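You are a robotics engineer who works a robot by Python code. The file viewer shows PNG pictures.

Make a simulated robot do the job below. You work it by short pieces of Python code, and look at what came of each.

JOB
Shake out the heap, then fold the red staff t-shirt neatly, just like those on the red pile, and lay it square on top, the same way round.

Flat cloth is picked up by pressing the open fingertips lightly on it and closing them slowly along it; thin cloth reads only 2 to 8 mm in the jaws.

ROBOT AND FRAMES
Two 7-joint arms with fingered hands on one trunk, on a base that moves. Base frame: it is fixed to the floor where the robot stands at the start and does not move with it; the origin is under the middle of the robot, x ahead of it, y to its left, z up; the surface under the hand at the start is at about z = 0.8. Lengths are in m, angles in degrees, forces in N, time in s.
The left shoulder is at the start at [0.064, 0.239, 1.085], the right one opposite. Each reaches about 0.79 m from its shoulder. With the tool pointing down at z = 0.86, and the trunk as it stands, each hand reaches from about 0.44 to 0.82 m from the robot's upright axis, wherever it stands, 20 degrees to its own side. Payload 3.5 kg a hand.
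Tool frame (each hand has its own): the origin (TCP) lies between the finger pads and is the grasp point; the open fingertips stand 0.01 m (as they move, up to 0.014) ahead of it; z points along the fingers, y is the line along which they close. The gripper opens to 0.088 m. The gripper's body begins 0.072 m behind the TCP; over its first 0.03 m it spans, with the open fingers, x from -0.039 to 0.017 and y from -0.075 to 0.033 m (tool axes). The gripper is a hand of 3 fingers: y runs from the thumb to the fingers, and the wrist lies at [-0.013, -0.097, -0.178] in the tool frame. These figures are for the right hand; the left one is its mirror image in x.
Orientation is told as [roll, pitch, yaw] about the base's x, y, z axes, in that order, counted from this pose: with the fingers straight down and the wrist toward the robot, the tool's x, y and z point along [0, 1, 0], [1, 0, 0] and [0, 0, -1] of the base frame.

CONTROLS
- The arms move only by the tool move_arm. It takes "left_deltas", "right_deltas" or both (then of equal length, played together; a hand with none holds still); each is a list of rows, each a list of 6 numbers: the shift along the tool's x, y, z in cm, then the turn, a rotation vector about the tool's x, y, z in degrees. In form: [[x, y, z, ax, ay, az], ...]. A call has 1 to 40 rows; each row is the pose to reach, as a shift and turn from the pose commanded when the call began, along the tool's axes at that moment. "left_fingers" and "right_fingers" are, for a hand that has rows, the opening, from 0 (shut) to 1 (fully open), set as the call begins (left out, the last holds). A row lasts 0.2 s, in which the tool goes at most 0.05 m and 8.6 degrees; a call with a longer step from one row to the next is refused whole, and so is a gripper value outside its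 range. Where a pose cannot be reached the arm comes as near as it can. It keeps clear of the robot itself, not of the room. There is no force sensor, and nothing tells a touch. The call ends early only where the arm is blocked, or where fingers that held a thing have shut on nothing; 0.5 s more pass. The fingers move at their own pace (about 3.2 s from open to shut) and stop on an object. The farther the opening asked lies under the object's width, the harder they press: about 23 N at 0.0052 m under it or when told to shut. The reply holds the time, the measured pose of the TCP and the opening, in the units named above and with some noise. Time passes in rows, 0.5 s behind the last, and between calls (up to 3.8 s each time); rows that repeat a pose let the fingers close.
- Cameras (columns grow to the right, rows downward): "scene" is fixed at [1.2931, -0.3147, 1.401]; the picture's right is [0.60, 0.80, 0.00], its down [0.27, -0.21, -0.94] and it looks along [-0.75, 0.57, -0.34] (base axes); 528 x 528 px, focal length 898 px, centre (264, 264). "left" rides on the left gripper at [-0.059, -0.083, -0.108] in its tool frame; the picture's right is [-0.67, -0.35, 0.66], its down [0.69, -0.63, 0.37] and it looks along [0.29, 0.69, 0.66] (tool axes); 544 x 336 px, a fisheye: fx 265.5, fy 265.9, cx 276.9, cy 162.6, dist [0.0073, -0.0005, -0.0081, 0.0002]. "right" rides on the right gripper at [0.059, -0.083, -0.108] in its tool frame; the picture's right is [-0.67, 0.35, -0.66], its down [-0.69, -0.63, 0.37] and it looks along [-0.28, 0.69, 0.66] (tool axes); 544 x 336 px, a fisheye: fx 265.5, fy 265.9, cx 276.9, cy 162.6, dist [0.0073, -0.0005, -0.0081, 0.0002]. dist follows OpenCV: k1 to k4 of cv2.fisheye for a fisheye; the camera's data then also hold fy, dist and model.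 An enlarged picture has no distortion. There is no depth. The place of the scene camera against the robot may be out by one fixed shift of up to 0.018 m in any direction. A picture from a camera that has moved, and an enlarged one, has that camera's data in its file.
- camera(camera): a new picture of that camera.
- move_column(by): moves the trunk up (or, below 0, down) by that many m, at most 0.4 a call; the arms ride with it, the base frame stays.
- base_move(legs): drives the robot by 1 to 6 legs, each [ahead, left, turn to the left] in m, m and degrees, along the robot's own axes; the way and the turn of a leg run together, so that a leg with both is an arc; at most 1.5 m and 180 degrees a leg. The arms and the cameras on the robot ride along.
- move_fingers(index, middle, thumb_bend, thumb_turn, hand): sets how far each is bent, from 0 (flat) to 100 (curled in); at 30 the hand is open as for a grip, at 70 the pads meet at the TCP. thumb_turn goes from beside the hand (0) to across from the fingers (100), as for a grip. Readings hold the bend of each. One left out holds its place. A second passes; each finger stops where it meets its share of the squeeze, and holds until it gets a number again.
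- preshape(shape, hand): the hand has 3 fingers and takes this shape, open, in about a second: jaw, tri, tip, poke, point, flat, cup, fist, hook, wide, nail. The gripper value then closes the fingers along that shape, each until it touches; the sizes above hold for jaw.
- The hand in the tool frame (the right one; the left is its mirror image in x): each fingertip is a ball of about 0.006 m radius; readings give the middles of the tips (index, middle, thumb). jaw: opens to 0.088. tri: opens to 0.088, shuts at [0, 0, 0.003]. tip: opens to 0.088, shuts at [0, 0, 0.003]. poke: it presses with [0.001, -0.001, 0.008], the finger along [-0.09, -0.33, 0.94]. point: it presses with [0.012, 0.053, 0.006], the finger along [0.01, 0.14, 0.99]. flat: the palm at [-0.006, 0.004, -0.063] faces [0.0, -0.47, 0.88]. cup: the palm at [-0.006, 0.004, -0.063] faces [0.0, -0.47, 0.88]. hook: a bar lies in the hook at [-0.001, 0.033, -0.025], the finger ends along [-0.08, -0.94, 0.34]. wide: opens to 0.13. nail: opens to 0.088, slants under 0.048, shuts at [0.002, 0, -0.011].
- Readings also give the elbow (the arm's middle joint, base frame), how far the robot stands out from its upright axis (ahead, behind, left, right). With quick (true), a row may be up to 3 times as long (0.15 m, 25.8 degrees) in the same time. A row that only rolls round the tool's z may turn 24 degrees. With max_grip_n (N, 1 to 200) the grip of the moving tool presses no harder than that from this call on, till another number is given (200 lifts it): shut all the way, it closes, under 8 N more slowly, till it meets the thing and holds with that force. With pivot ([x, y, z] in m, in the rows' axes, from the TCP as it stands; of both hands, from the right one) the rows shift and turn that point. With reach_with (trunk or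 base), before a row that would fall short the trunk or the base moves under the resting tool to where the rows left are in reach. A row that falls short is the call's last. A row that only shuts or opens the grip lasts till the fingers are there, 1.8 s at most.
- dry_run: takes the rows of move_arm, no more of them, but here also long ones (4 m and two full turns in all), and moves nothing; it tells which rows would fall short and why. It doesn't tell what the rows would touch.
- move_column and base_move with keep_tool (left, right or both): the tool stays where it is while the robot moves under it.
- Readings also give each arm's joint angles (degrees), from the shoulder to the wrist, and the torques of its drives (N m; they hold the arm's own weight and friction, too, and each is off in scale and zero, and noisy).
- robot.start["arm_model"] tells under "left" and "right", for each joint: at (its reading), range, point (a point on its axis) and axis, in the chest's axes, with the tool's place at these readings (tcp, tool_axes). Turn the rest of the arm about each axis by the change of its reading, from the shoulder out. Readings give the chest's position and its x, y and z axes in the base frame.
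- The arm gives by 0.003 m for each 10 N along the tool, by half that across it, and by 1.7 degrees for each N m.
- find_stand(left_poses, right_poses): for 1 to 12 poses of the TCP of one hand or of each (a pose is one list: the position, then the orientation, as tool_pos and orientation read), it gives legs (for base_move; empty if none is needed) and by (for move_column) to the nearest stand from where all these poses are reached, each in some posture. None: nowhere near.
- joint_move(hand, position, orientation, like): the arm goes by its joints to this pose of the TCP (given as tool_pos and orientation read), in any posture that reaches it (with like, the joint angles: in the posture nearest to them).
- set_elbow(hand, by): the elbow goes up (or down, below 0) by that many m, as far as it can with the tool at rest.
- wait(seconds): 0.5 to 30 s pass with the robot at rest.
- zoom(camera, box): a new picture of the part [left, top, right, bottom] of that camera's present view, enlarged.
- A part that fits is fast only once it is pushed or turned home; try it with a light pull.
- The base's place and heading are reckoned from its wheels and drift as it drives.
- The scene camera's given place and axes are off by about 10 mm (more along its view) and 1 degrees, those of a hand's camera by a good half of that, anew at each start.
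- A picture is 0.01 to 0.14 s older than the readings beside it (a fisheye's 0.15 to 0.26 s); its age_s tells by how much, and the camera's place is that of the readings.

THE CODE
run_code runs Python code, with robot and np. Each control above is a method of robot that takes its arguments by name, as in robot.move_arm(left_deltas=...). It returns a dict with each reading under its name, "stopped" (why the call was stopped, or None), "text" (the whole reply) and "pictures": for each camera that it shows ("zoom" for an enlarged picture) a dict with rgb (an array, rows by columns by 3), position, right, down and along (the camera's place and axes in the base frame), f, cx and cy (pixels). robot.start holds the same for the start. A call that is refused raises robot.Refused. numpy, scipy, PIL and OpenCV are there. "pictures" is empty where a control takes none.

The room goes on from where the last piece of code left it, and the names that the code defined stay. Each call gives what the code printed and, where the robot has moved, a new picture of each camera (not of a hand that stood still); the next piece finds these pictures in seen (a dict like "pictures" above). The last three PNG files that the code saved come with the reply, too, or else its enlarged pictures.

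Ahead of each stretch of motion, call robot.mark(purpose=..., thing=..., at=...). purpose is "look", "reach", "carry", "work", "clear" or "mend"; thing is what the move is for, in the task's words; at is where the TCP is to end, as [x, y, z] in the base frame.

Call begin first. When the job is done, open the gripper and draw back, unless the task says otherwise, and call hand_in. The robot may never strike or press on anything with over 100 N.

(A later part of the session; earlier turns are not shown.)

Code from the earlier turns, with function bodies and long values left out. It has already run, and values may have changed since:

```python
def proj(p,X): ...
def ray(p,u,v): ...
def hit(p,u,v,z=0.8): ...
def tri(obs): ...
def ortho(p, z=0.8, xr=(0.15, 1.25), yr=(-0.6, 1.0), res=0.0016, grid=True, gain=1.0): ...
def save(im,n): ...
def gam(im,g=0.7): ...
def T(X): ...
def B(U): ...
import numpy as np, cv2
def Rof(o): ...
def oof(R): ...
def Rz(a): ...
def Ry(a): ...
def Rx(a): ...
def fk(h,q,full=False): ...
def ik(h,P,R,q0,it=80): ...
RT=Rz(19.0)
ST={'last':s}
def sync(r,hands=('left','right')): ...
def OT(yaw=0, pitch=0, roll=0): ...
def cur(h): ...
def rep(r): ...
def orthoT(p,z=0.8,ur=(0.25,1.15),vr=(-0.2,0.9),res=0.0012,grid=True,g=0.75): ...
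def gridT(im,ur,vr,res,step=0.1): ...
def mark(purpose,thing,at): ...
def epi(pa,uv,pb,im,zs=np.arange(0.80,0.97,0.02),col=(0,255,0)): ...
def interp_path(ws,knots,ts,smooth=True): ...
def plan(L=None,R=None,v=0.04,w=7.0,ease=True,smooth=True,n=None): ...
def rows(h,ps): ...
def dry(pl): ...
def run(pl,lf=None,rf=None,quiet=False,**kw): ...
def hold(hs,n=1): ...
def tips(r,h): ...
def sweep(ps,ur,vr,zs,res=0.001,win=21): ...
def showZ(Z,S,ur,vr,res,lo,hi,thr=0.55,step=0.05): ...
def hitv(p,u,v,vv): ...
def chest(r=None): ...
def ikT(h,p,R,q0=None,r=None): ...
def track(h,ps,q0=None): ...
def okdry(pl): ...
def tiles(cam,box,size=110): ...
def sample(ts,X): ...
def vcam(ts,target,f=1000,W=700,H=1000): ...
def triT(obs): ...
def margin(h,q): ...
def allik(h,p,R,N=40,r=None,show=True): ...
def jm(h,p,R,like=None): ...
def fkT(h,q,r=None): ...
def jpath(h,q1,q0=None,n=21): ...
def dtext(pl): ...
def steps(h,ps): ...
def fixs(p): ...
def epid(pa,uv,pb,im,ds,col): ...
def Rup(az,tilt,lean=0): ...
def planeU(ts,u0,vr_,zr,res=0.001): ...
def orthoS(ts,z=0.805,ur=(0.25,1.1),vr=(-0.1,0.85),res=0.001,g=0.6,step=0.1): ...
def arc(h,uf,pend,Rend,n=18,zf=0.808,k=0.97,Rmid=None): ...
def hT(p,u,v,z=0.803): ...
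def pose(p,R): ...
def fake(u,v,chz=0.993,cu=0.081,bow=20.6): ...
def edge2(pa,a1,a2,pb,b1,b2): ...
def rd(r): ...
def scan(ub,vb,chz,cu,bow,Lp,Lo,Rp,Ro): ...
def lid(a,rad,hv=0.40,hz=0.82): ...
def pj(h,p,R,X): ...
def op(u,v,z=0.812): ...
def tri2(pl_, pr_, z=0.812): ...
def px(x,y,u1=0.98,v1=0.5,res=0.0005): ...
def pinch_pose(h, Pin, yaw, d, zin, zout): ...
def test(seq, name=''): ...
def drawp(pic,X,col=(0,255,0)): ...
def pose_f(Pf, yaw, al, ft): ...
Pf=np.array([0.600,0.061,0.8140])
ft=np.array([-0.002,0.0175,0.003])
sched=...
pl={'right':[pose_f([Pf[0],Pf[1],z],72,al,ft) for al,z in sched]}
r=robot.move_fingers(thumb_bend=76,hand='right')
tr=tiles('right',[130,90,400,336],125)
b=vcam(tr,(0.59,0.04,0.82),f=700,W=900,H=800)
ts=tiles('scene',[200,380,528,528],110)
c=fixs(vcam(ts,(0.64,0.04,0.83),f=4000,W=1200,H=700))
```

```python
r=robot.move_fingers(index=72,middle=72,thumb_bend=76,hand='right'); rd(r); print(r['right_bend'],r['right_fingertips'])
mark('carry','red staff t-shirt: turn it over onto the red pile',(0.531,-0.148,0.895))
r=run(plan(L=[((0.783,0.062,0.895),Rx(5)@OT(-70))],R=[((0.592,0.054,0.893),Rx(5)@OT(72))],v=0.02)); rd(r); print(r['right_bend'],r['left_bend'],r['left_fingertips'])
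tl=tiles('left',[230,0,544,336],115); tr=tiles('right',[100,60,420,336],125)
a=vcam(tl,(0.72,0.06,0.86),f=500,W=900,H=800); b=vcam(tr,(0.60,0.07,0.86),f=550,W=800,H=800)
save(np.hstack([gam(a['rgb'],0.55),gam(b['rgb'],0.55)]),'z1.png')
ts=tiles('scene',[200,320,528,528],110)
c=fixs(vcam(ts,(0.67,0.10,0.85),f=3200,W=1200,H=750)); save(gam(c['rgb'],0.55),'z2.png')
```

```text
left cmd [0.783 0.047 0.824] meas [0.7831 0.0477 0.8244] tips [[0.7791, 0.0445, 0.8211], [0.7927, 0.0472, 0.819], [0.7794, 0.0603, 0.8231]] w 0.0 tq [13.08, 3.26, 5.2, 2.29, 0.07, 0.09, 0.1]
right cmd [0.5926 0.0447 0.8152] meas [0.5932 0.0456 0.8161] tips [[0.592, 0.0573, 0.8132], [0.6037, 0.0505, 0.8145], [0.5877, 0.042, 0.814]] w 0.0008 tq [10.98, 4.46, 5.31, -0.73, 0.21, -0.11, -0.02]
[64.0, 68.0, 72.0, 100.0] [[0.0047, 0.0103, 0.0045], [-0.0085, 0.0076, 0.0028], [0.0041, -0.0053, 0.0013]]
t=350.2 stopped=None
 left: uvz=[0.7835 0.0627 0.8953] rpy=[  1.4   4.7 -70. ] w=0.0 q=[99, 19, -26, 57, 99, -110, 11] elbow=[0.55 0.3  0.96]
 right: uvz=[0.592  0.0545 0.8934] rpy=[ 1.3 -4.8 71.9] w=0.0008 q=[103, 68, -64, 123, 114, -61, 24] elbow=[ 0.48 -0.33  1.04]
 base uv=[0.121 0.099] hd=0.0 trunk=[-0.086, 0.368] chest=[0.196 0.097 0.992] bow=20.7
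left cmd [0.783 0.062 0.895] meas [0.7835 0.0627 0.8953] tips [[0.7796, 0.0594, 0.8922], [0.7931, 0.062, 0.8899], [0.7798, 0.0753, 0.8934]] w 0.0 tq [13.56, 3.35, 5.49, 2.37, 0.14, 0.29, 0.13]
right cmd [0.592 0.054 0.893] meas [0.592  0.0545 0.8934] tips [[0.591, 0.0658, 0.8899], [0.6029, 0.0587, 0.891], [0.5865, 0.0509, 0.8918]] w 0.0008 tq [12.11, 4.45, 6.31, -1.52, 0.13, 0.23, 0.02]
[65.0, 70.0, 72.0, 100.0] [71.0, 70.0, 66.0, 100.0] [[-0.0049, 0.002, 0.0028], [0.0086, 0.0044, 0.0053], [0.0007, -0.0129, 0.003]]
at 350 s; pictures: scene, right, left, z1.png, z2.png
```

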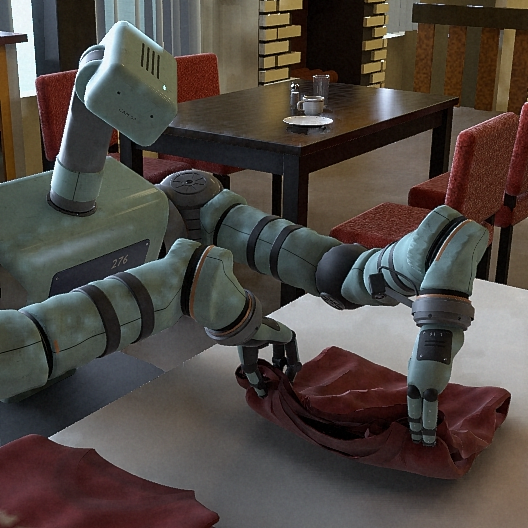

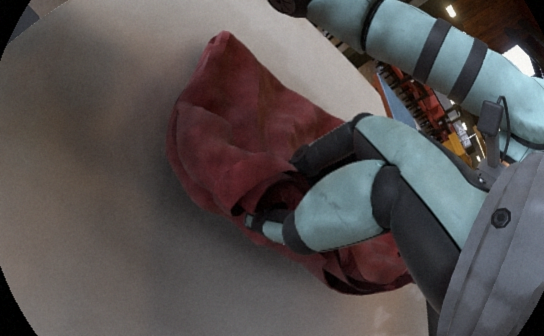

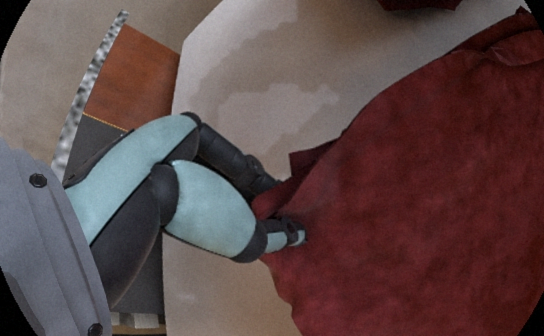

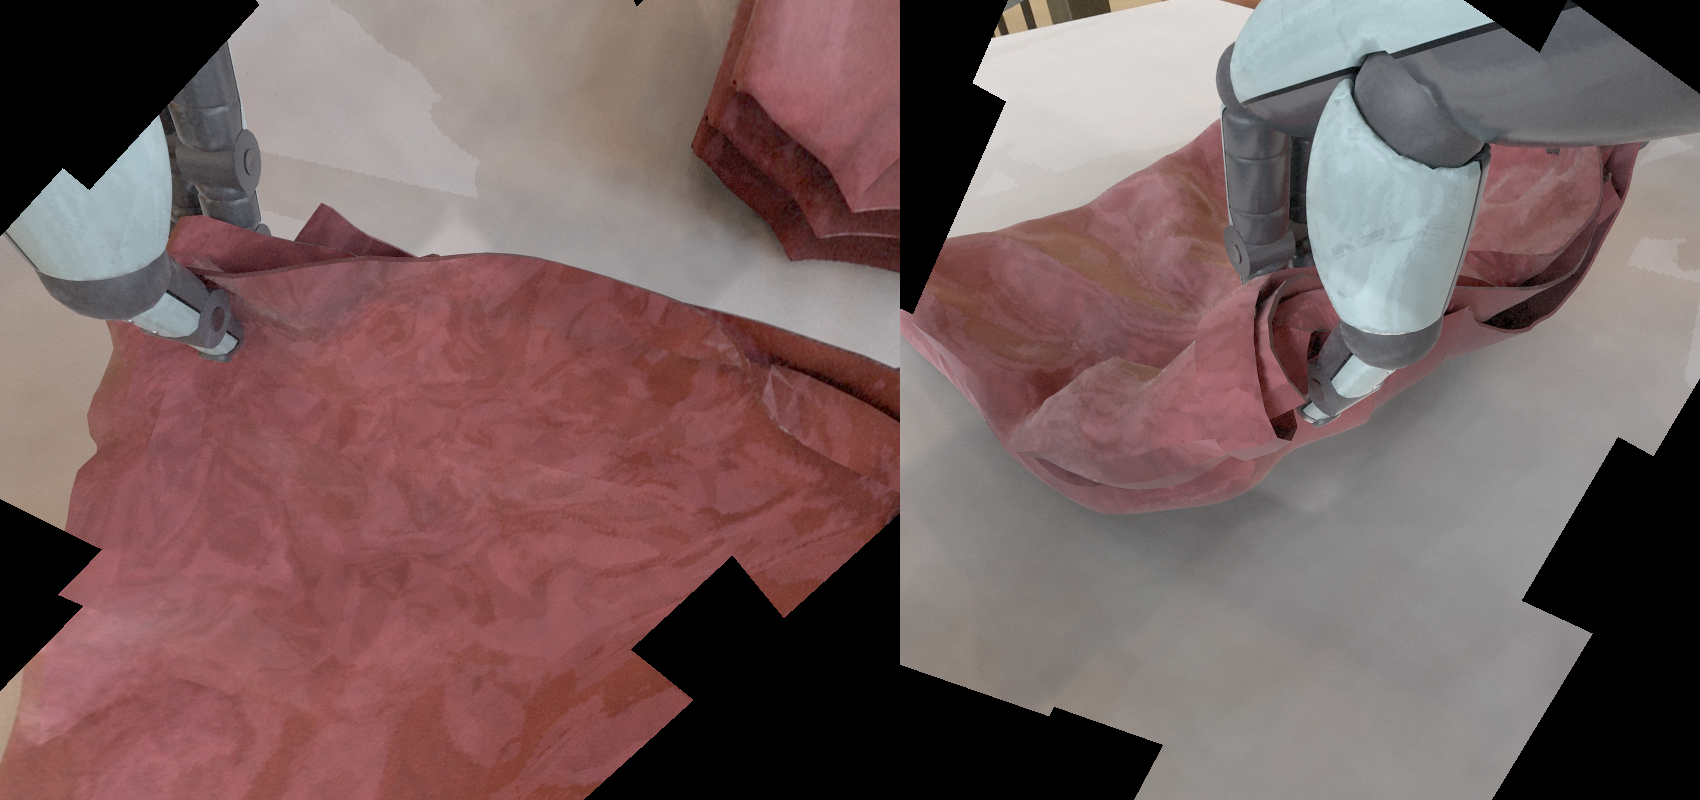

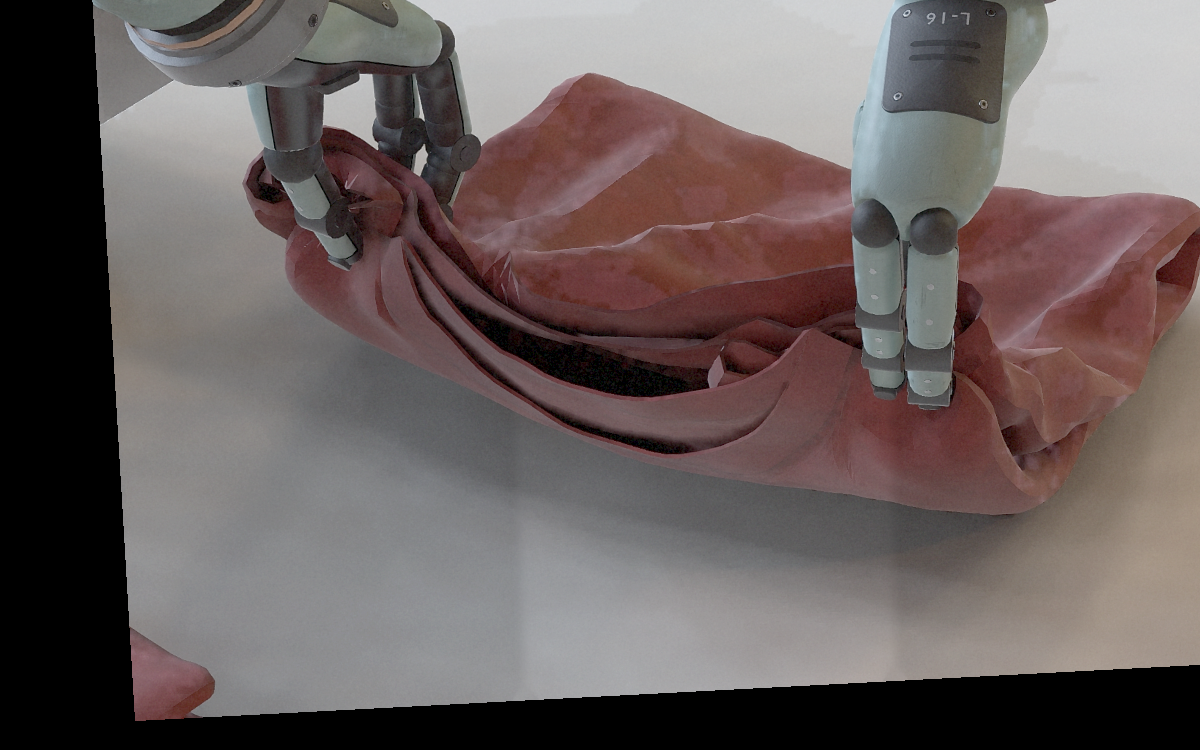

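```python
def hp(v,z,uL,a_,b_,pL_,pR_,yl,yr,sep=0.196,dv=-0.006):
    return ((uL,v,z),Rx(a_)@Ry(pL_)@OT(yl)),((uL-sep,v+dv,z),Rx(b_)@Ry(pR_)@OT(yr))
W=[hp(0.085,0.99,0.778,0,2,-8,-8,-70,71),hp(0.085,1.08,0.765,-8,0,-16,-16,-69,69),hp(0.03,1.16,0.75,-14,0,-23,-23,-68,67),hp(-0.135,1.175,0.743,-20,0,-25,-25,-66,66)]
pl=plan(L=[w[0] for w in W],R=[w[1] for w in W],v=0.036)
print(len(pl['left']))
if okdry(pl):
    r=run(pl)
tl=tiles('left',[230,0,544,336],115); tr=tiles('right',[60,60,420,336],125)
a=vcam(tl,(0.60,-0.2,0.95),f=450,W=900,H=900); b=vcam(tr,(0.62,-0.15,0.95),f=450,W=900,H=900)
save(np.hstack([gam(a['rgb'],0.55),gam(b['rgb'],0.55)]),'z1.png')
ts=tiles('scene',[0,60,400,528],135)
c=fixs(vcam(ts,(0.63,-0.12,1.0),f=2000,W=1000,H=1000)); save(gam(c['rgb'],0.55),'z2.png')
```

```text
15
t=355.2 stopped=None
 left: uvz=[ 0.7434 -0.1339  1.1755] rpy=[ 14.7 -28.4 -65.3] w=0.0 q=[137, 12, -46, 39, 94, -66, 14] elbow=[0.5  0.21 1.14]
 right: uvz=[ 0.5465 -0.1404  1.1762] rpy=[-23.2  -9.8  68.1] w=0.0006 q=[134, 100, -52, 109, 154, -97, 13] elbow=[ 0.33 -0.4   1.12]
 base uv=[0.121 0.099] hd=0.0 trunk=[-0.086, 0.368] chest=[0.195 0.096 0.992] bow=20.7
at 357 s; pictures: scene, right, left, z1.png, z2.png
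```

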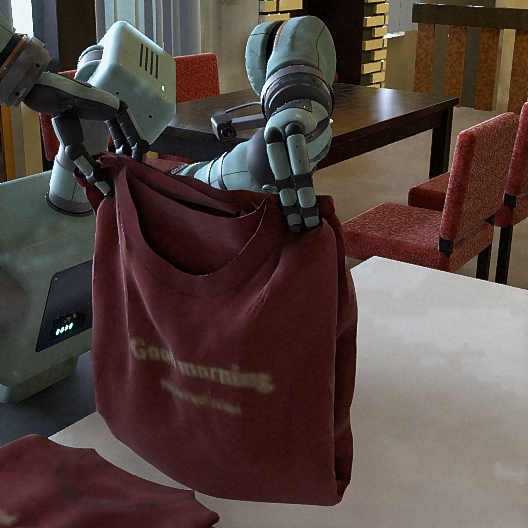

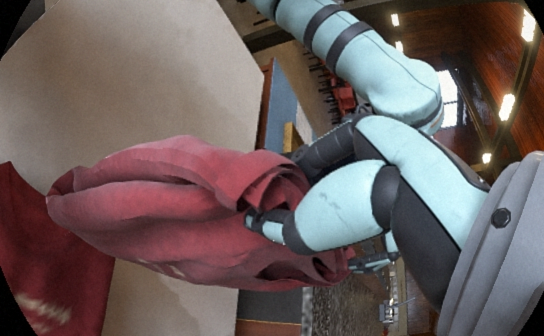

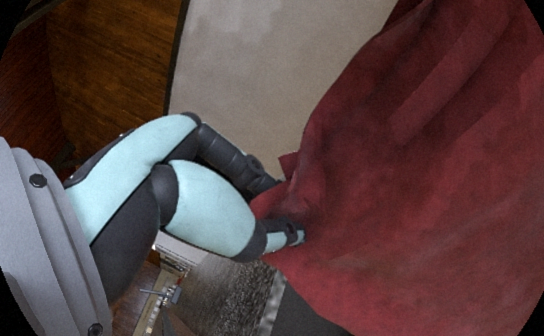

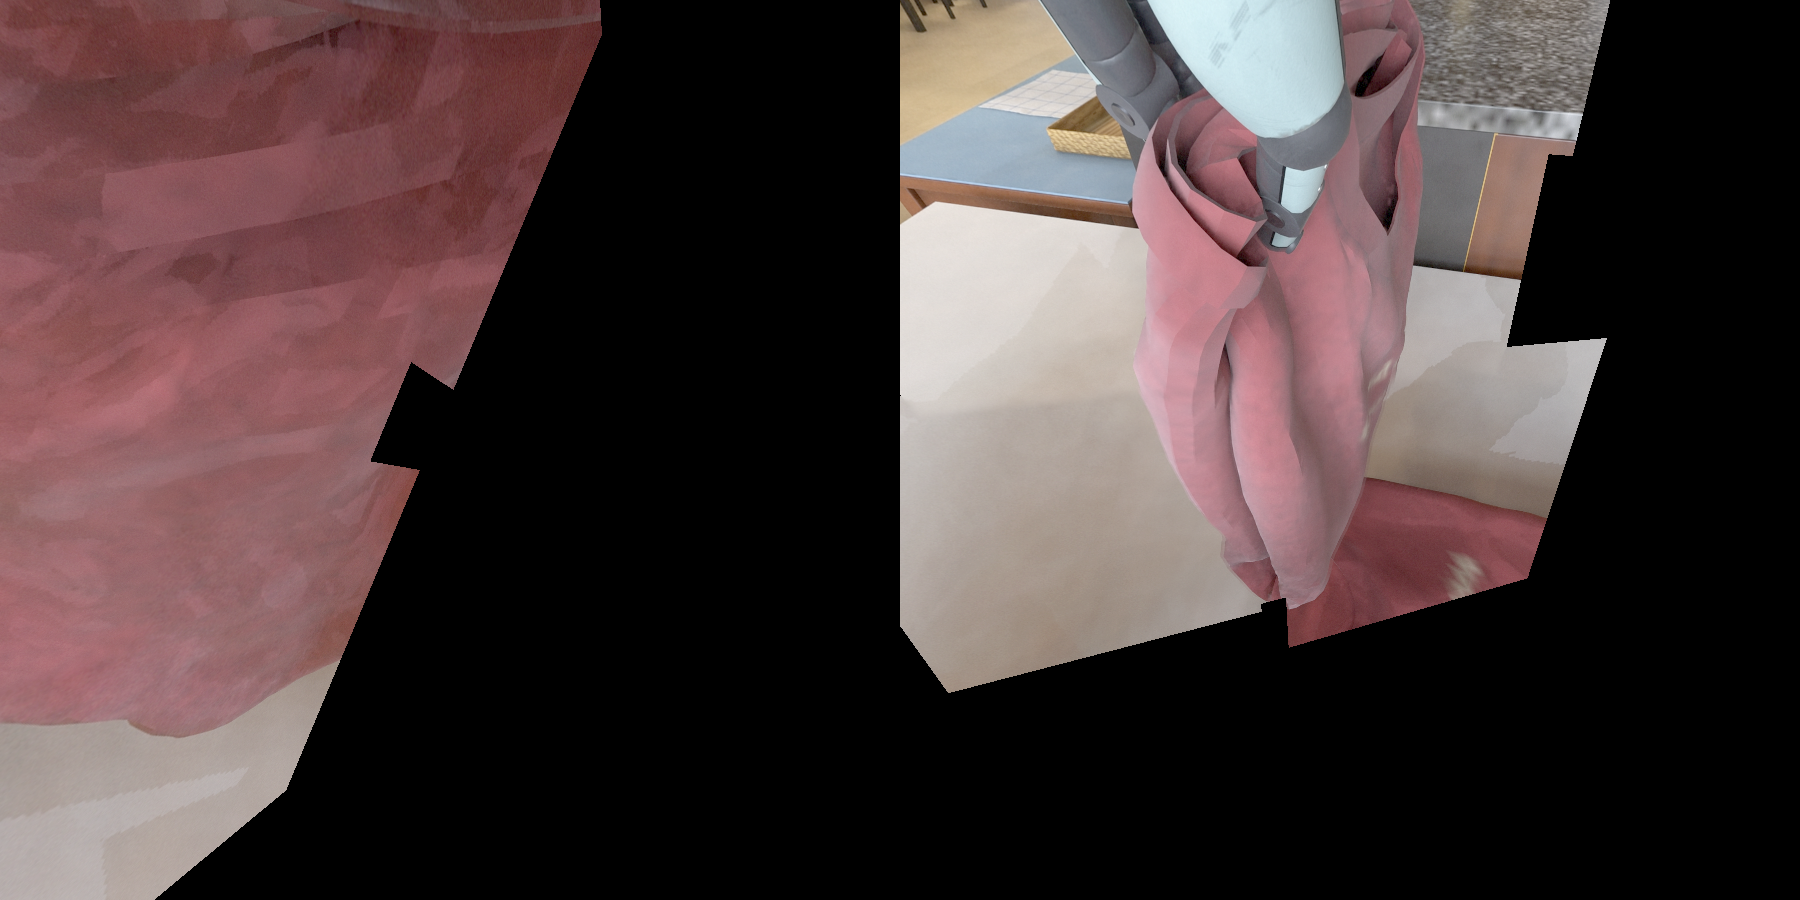

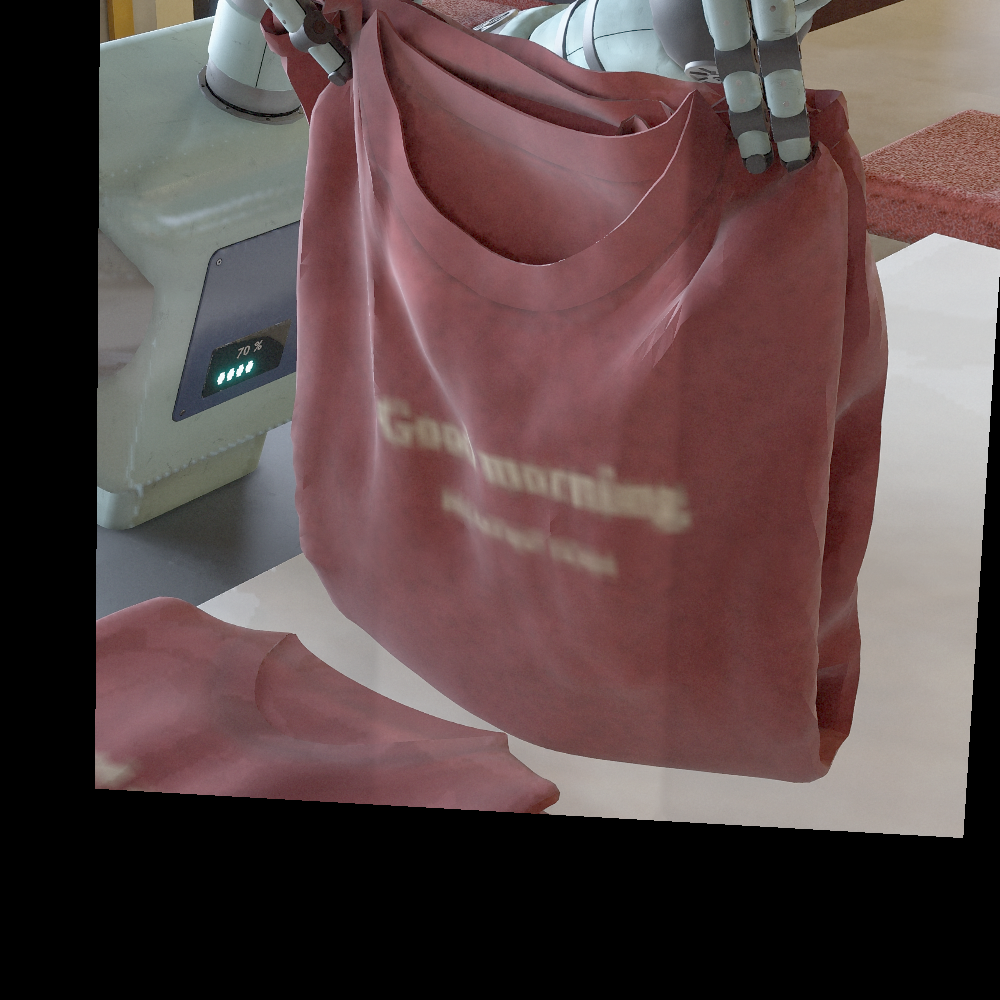

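```python
tr=tiles('right',[0,100,260,336],90)
b=vcam(tr,(0.53,-0.2,0.87),f=700,W=1000,H=1000); save(gam(b['rgb'],0.55),'z1.png')
save(orthoS(tr,0.85,(0.33,0.75),(-0.5,0.0),0.0005,0.55,0.02),'z3.png')
def onv(pic,x,y,v):
    d=RT.T@(pic['along']+(x-pic['cx'])/pic['f']*pic['right']+(y-pic['cy'])/pic['f']*pic['down']); o=T(pic['position'])
    return (o+d*(v-o[1])/d[1]).round(4)
for n_,(x,y),v in [('near low corner',(303,552),-0.15),('near edge mid',(294,420),-0.15),('near top',(312,110),-0.14),('bottom mid',(540,748),-0.14),('far low corner',(820,778),-0.14),('far edge front',(838,300),-0.145),('far edge hem',(887,350),-0.11),('neck near',(378,10),-0.145),('neck far',(694,92),-0.145),('R tip',(340,76),-0.146),('L tip',(757,162),-0.135)]:
    print(n_,onv(c,x,y,v))
rd(ST['last'])
print('pile neck near',hT(c,297,634,0.85),'far',hT(c,506,734,0.85),'shoulder near',hT(c,175,598,0.85),'far',hT(c,558,790,0.85))
```

```text
near low corner [ 0.5265 -0.15    0.9488]
near edge mid [ 0.5251 -0.15    1.0164]
near top [ 0.5353 -0.14    1.1593]
bottom mid [ 0.6611 -0.14    0.8926]
far low corner [ 0.802  -0.14    0.9405]
far edge front [ 0.795  -0.145   1.1419]
far edge hem [ 0.7972 -0.11    1.1122]
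neck near [ 0.5796 -0.145   1.209 ]
neck far [ 0.7309 -0.145   1.2039]
R tip [ 0.5583 -0.146   1.1791]
L tip [ 0.7523 -0.135   1.1803]
left cmd [ 0.743 -0.135  1.175] meas [ 0.7434 -0.1339  1.1755] tips [[0.7413, -0.1389, 1.173], [0.7544, -0.1347, 1.175], [0.7405, -0.1242, 1.167]] w 0.0 tq [11.56, 6.68, 5.28, 0.07, -0.1, 0.41, 0.08]
right cmd [ 0.547 -0.141  1.175] meas [ 0.5465 -0.1404  1.1762] tips [[0.5485, -0.1294, 1.1721], [0.5578, -0.1376, 1.1784], [0.5416, -0.1435, 1.1718]] w 0.0006 tq [6.09, -0.95, 4.38, -3.46, 0.16, 0.3, -0.01]
pile neck near [ 0.4577 -0.0916  0.85  ] far [ 0.6023 -0.0928  0.85  ] shoulder near [ 0.3798 -0.1074  0.85  ] far [ 0.6505 -0.1129  0.85  ]
at 357 s; pictures: z1.png, z3.png
```

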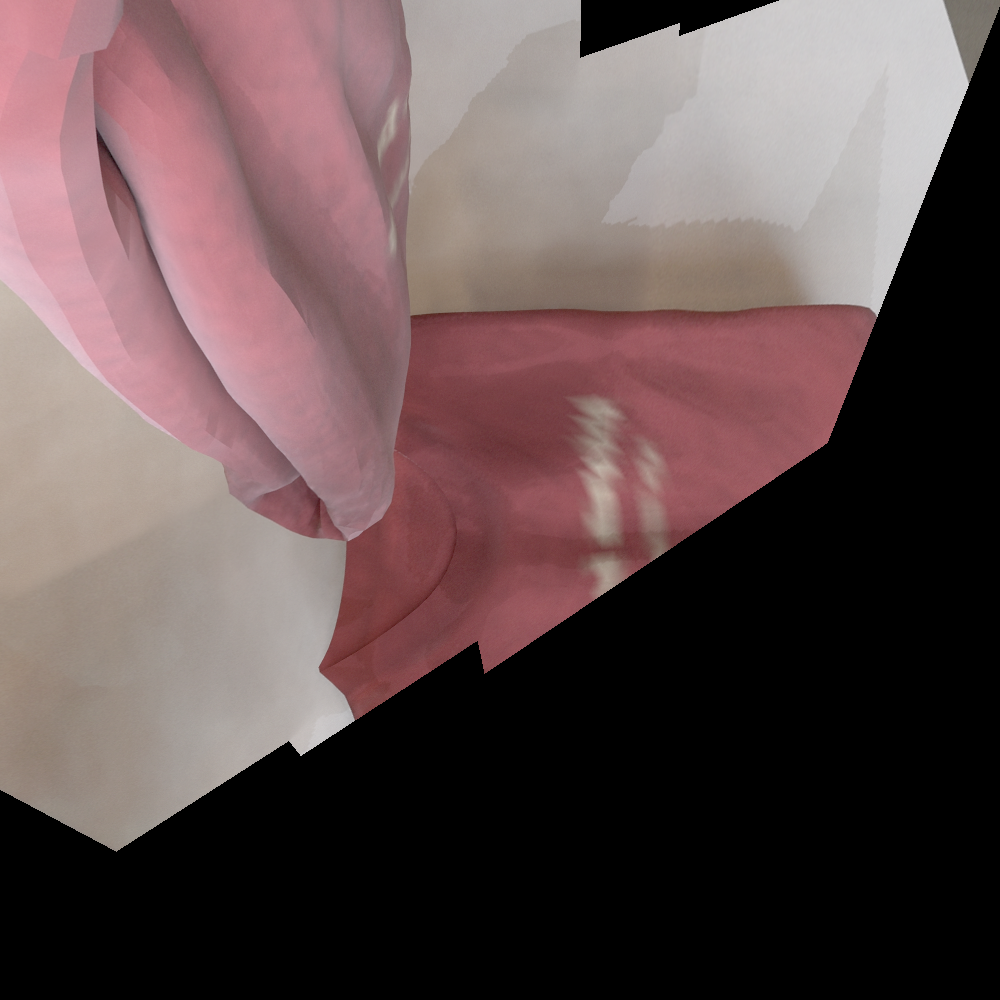

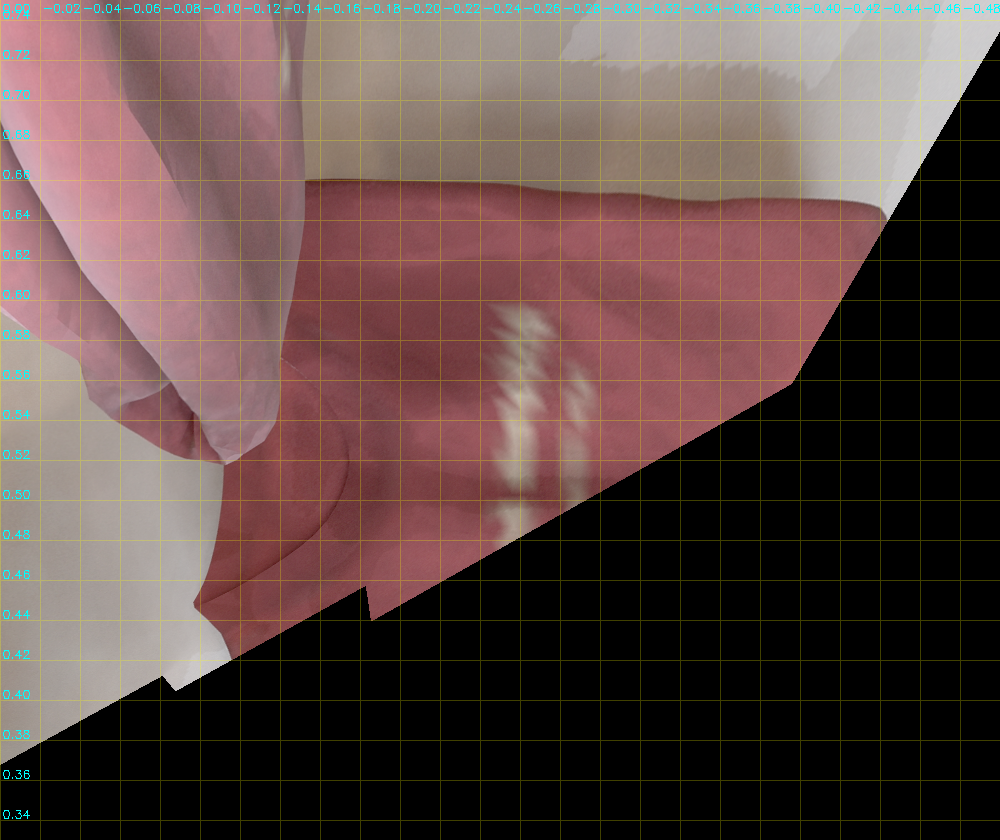

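```python
print(T(b['position']),T(c['position']))
for s in [(303,552),(322,585),(345,612)]:
    print(s,triT([(c,*s),(b,345,540)]),triT([(c,*s),(b,385,510)]))
print('pile neck near',triT([(c,297,634),(b,320,668)]), triT([(vcam(ts,(0.63,-0.12,1.0),f=2000,W=1000,H=1000),297,634),(b,320,668)]))
rr=tiles('right',[0,100,420,336],140)
b2=vcam(rr,(0.60,-0.14,1.05),f=450,W=900,H=1100); save(gam(b2['rgb'],0.55),'z1.png')
```

```text
[ 0.42091728 -0.19263214  1.2369    ] [ 1.12032088 -0.71848488  1.401     ]
(303, 552) (array([ 0.4995, -0.1262,  0.9284]), array([0.0016, 0.0016])) (array([ 0.5119, -0.143 ,  0.9384]), array([0.0054, 0.0054]))
(322, 585) (array([ 0.505 , -0.1213,  0.9092]), array([0.0027, 0.0027])) (array([ 0.518 , -0.1392,  0.9203]), array([0.0067, 0.0067]))
(345, 612) (array([ 0.5109, -0.1155,  0.8922]), array([0.0053, 0.0053])) (array([ 0.5244, -0.1345,  0.9044]), array([0.0094, 0.0094]))
pile neck near (array([ 0.4514, -0.0922,  0.8459]), array([0.0049, 0.0049])) (array([ 0.4539, -0.0888,  0.846 ]), array([0.009, 0.009]))
at 357 s; pictures: z1.png
```

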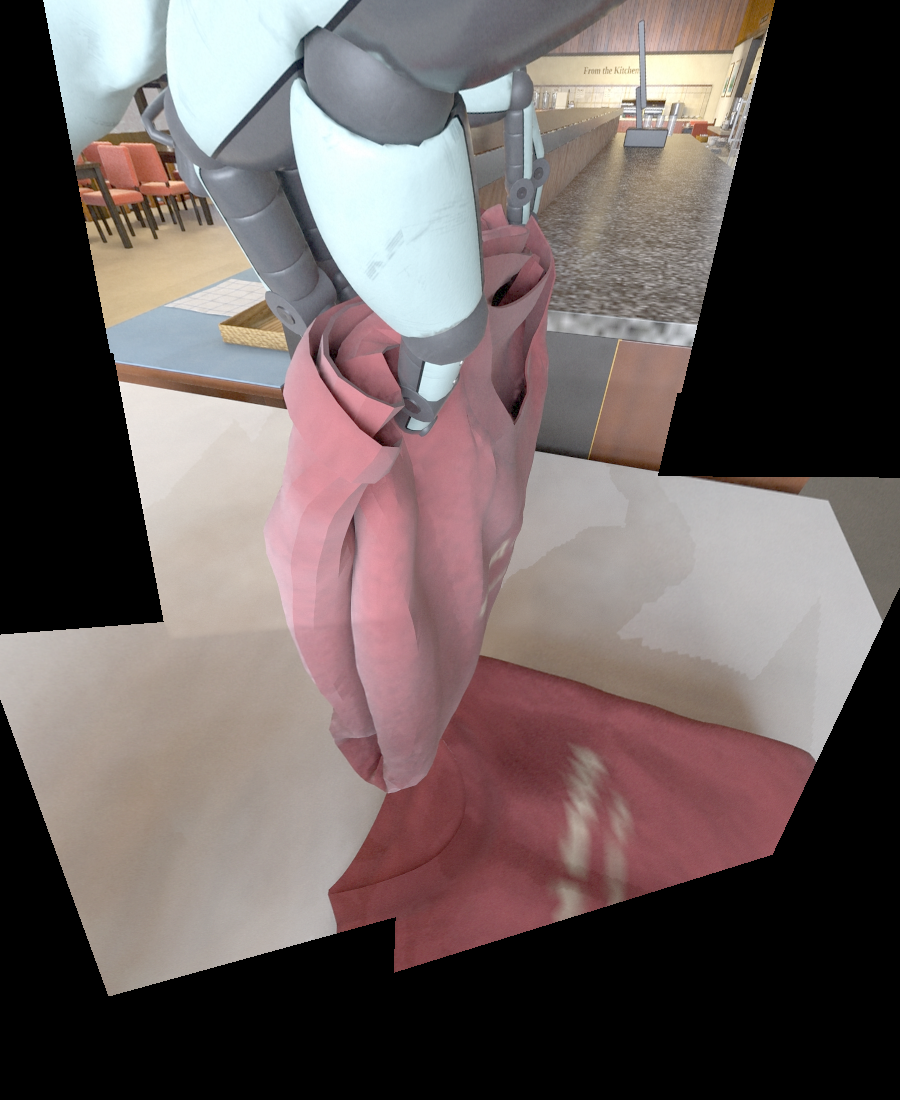

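```python
r=robot.base_move(legs=[[-0.113,-0.29,0]]); sync(r); rep(r)
rr=tiles('right',[0,60,300,336],100)
b=vcam(rr,(0.53,-0.40,0.87),f=650,W=1000,H=1000); save(gam(b['rgb'],0.55),'z1.png')
save(orthoS(rr,0.847,(0.33,0.75),(-0.55,-0.05),0.0005,0.55,0.02),'z3.png')
ts=tiles('scene',[0,60,300,528],150)
c=fixs(vcam(ts,(0.52,-0.33,1.0),f=1700,W=900,H=900)); save(gam(c['rgb'],0.55),'z2.png')
```

```text
t=359.1 stopped=None
 left: uvz=[ 0.6343 -0.4191  1.1757] rpy=[ 14.8 -28.3 -65.2] w=0.0 q=[137, 12, -46, 39, 94, -66, 14] elbow=[ 0.39 -0.07  1.14]
 right: uvz=[ 0.4374 -0.4261  1.1758] rpy=[-23.2  -9.9  68.3] w=0.0006 q=[134, 100, -52, 109, 154, -97, 13] elbow=[ 0.22 -0.68  1.12]
 base uv=[ 0.007 -0.183] hd=-0.4 trunk=[-0.086, 0.369] chest=[ 0.086 -0.19   0.992] bow=20.6
at 361 s; pictures: scene, right, left, z1.png, z3.png, z2.png
```

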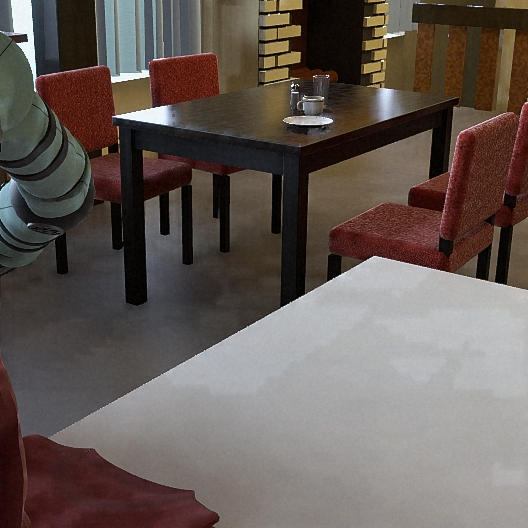

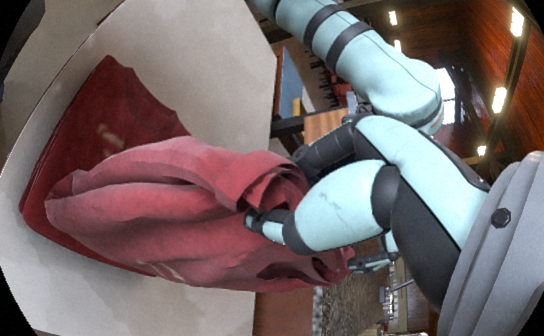

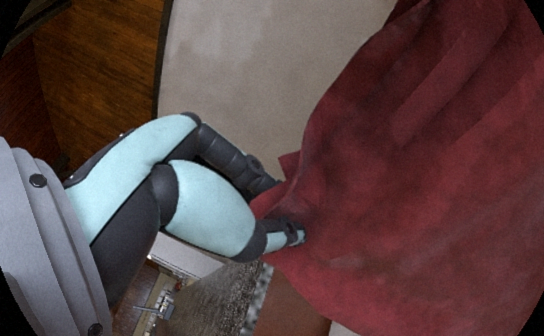

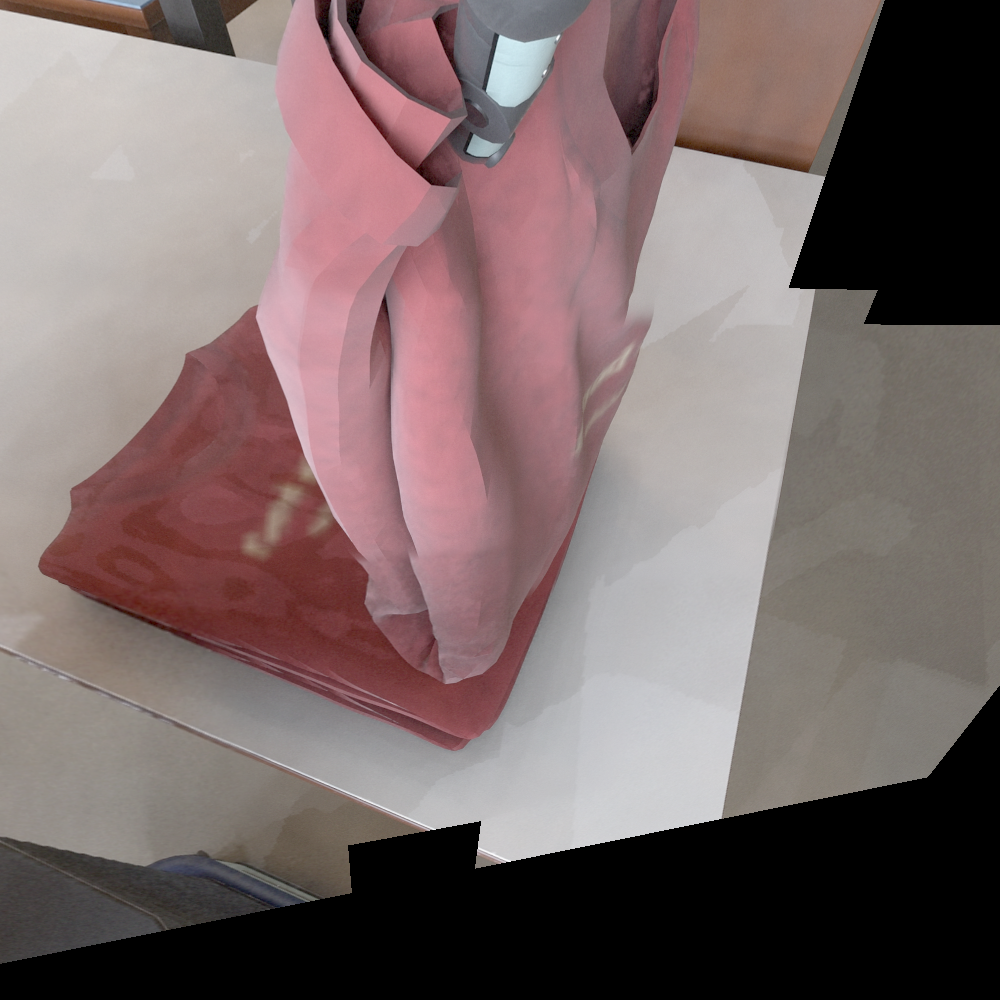

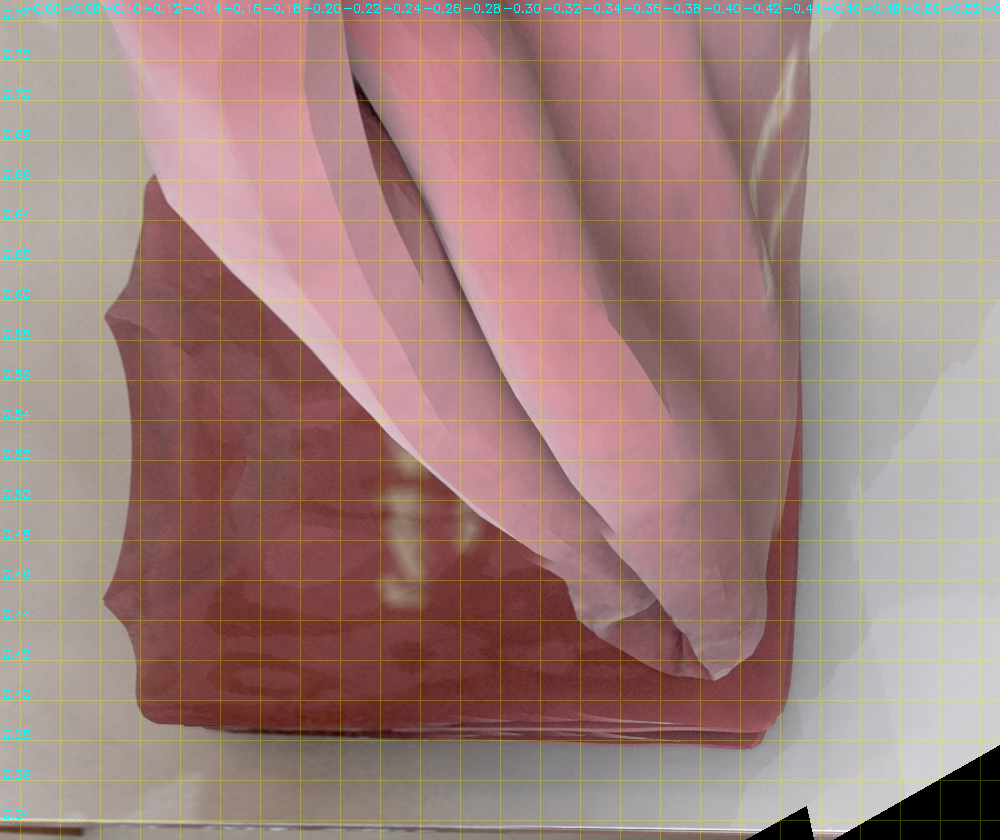

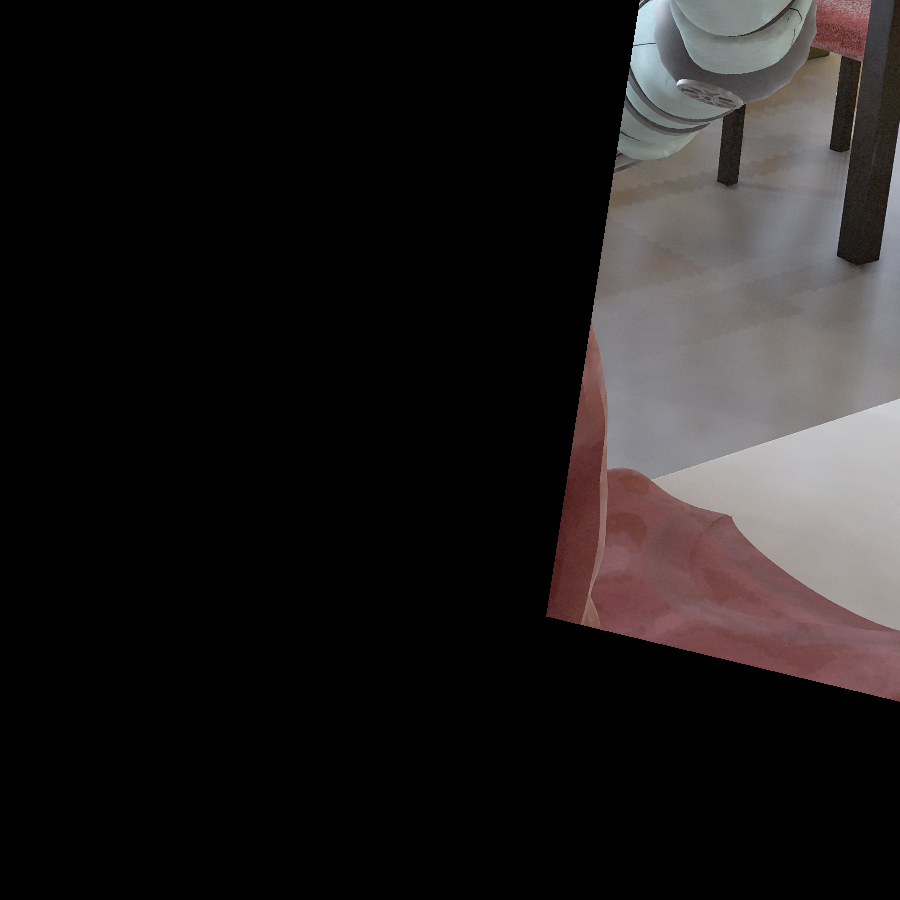

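```python
W=[hp(-0.448,1.145,0.634,-22,-2,-25,-25,-66,66,0.200,-0.006),
   hp(-0.41,1.125,0.634,-24,-8,-22,-22,-68,65,0.203,-0.005),
   hp(-0.33,1.105,0.634,-27,-16,-18,-19,-69,63,0.205,-0.004),
   hp(-0.245,1.045,0.634,-32,-28,-11,-11,-70,62,0.205,-0.004)]
W2=W+[hp(-0.185,0.965,0.634,-42,-40,-5,-5,-71,61,0.205,-0.004),hp(-0.152,0.888,0.634,-50,-50,0,0,-72,60,0.205,-0.004)]
pl=plan(L=[w[0] for w in W2],R=[w[1] for w in W2],v=0.025)
if okdry(pl):
    pl=plan(L=[w[0] for w in W],R=[w[1] for w in W],v=0.025)
    r=run(pl)
    rr=tiles('right',[0,60,360,336],120)
    b=vcam(rr,(0.50,-0.32,0.90),f=600,W=1000,H=1000); save(gam(b['rgb'],0.55),'z1.png')
    save(orthoS(rr,0.86,(0.33,0.75),(-0.55,-0.05),0.0005,0.55,0.02),'z3.png')
    ts=tiles('scene',[0,160,300,528],150)
    c=fixs(vcam(ts,(0.58,-0.2,0.95),f=2000,W=900,H=900)); save(gam(c['rgb'],0.55),'z2.png')
```

```text
t=365.5 stopped=None
 left: uvz=[ 0.6346 -0.2431  1.0435] rpy=[ -1.9 -33.8 -66.3] w=0.0 q=[110, 51, -58, 87, 117, -44, 4] elbow=[0.42 0.16 1.05]
 right: uvz=[ 0.4299 -0.2469  1.0448] rpy=[-23.4  19.6  60.7] w=0.0006 q=[144, 59, -72, 117, 142, -108, 55] elbow=[ 0.35 -0.53  1.19]
 base uv=[ 0.007 -0.183] hd=-0.4 trunk=[-0.086, 0.369] chest=[ 0.086 -0.187  0.993] bow=20.5
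at 366 s; pictures: scene, right, left, z1.png, z3.png, z2.png
```

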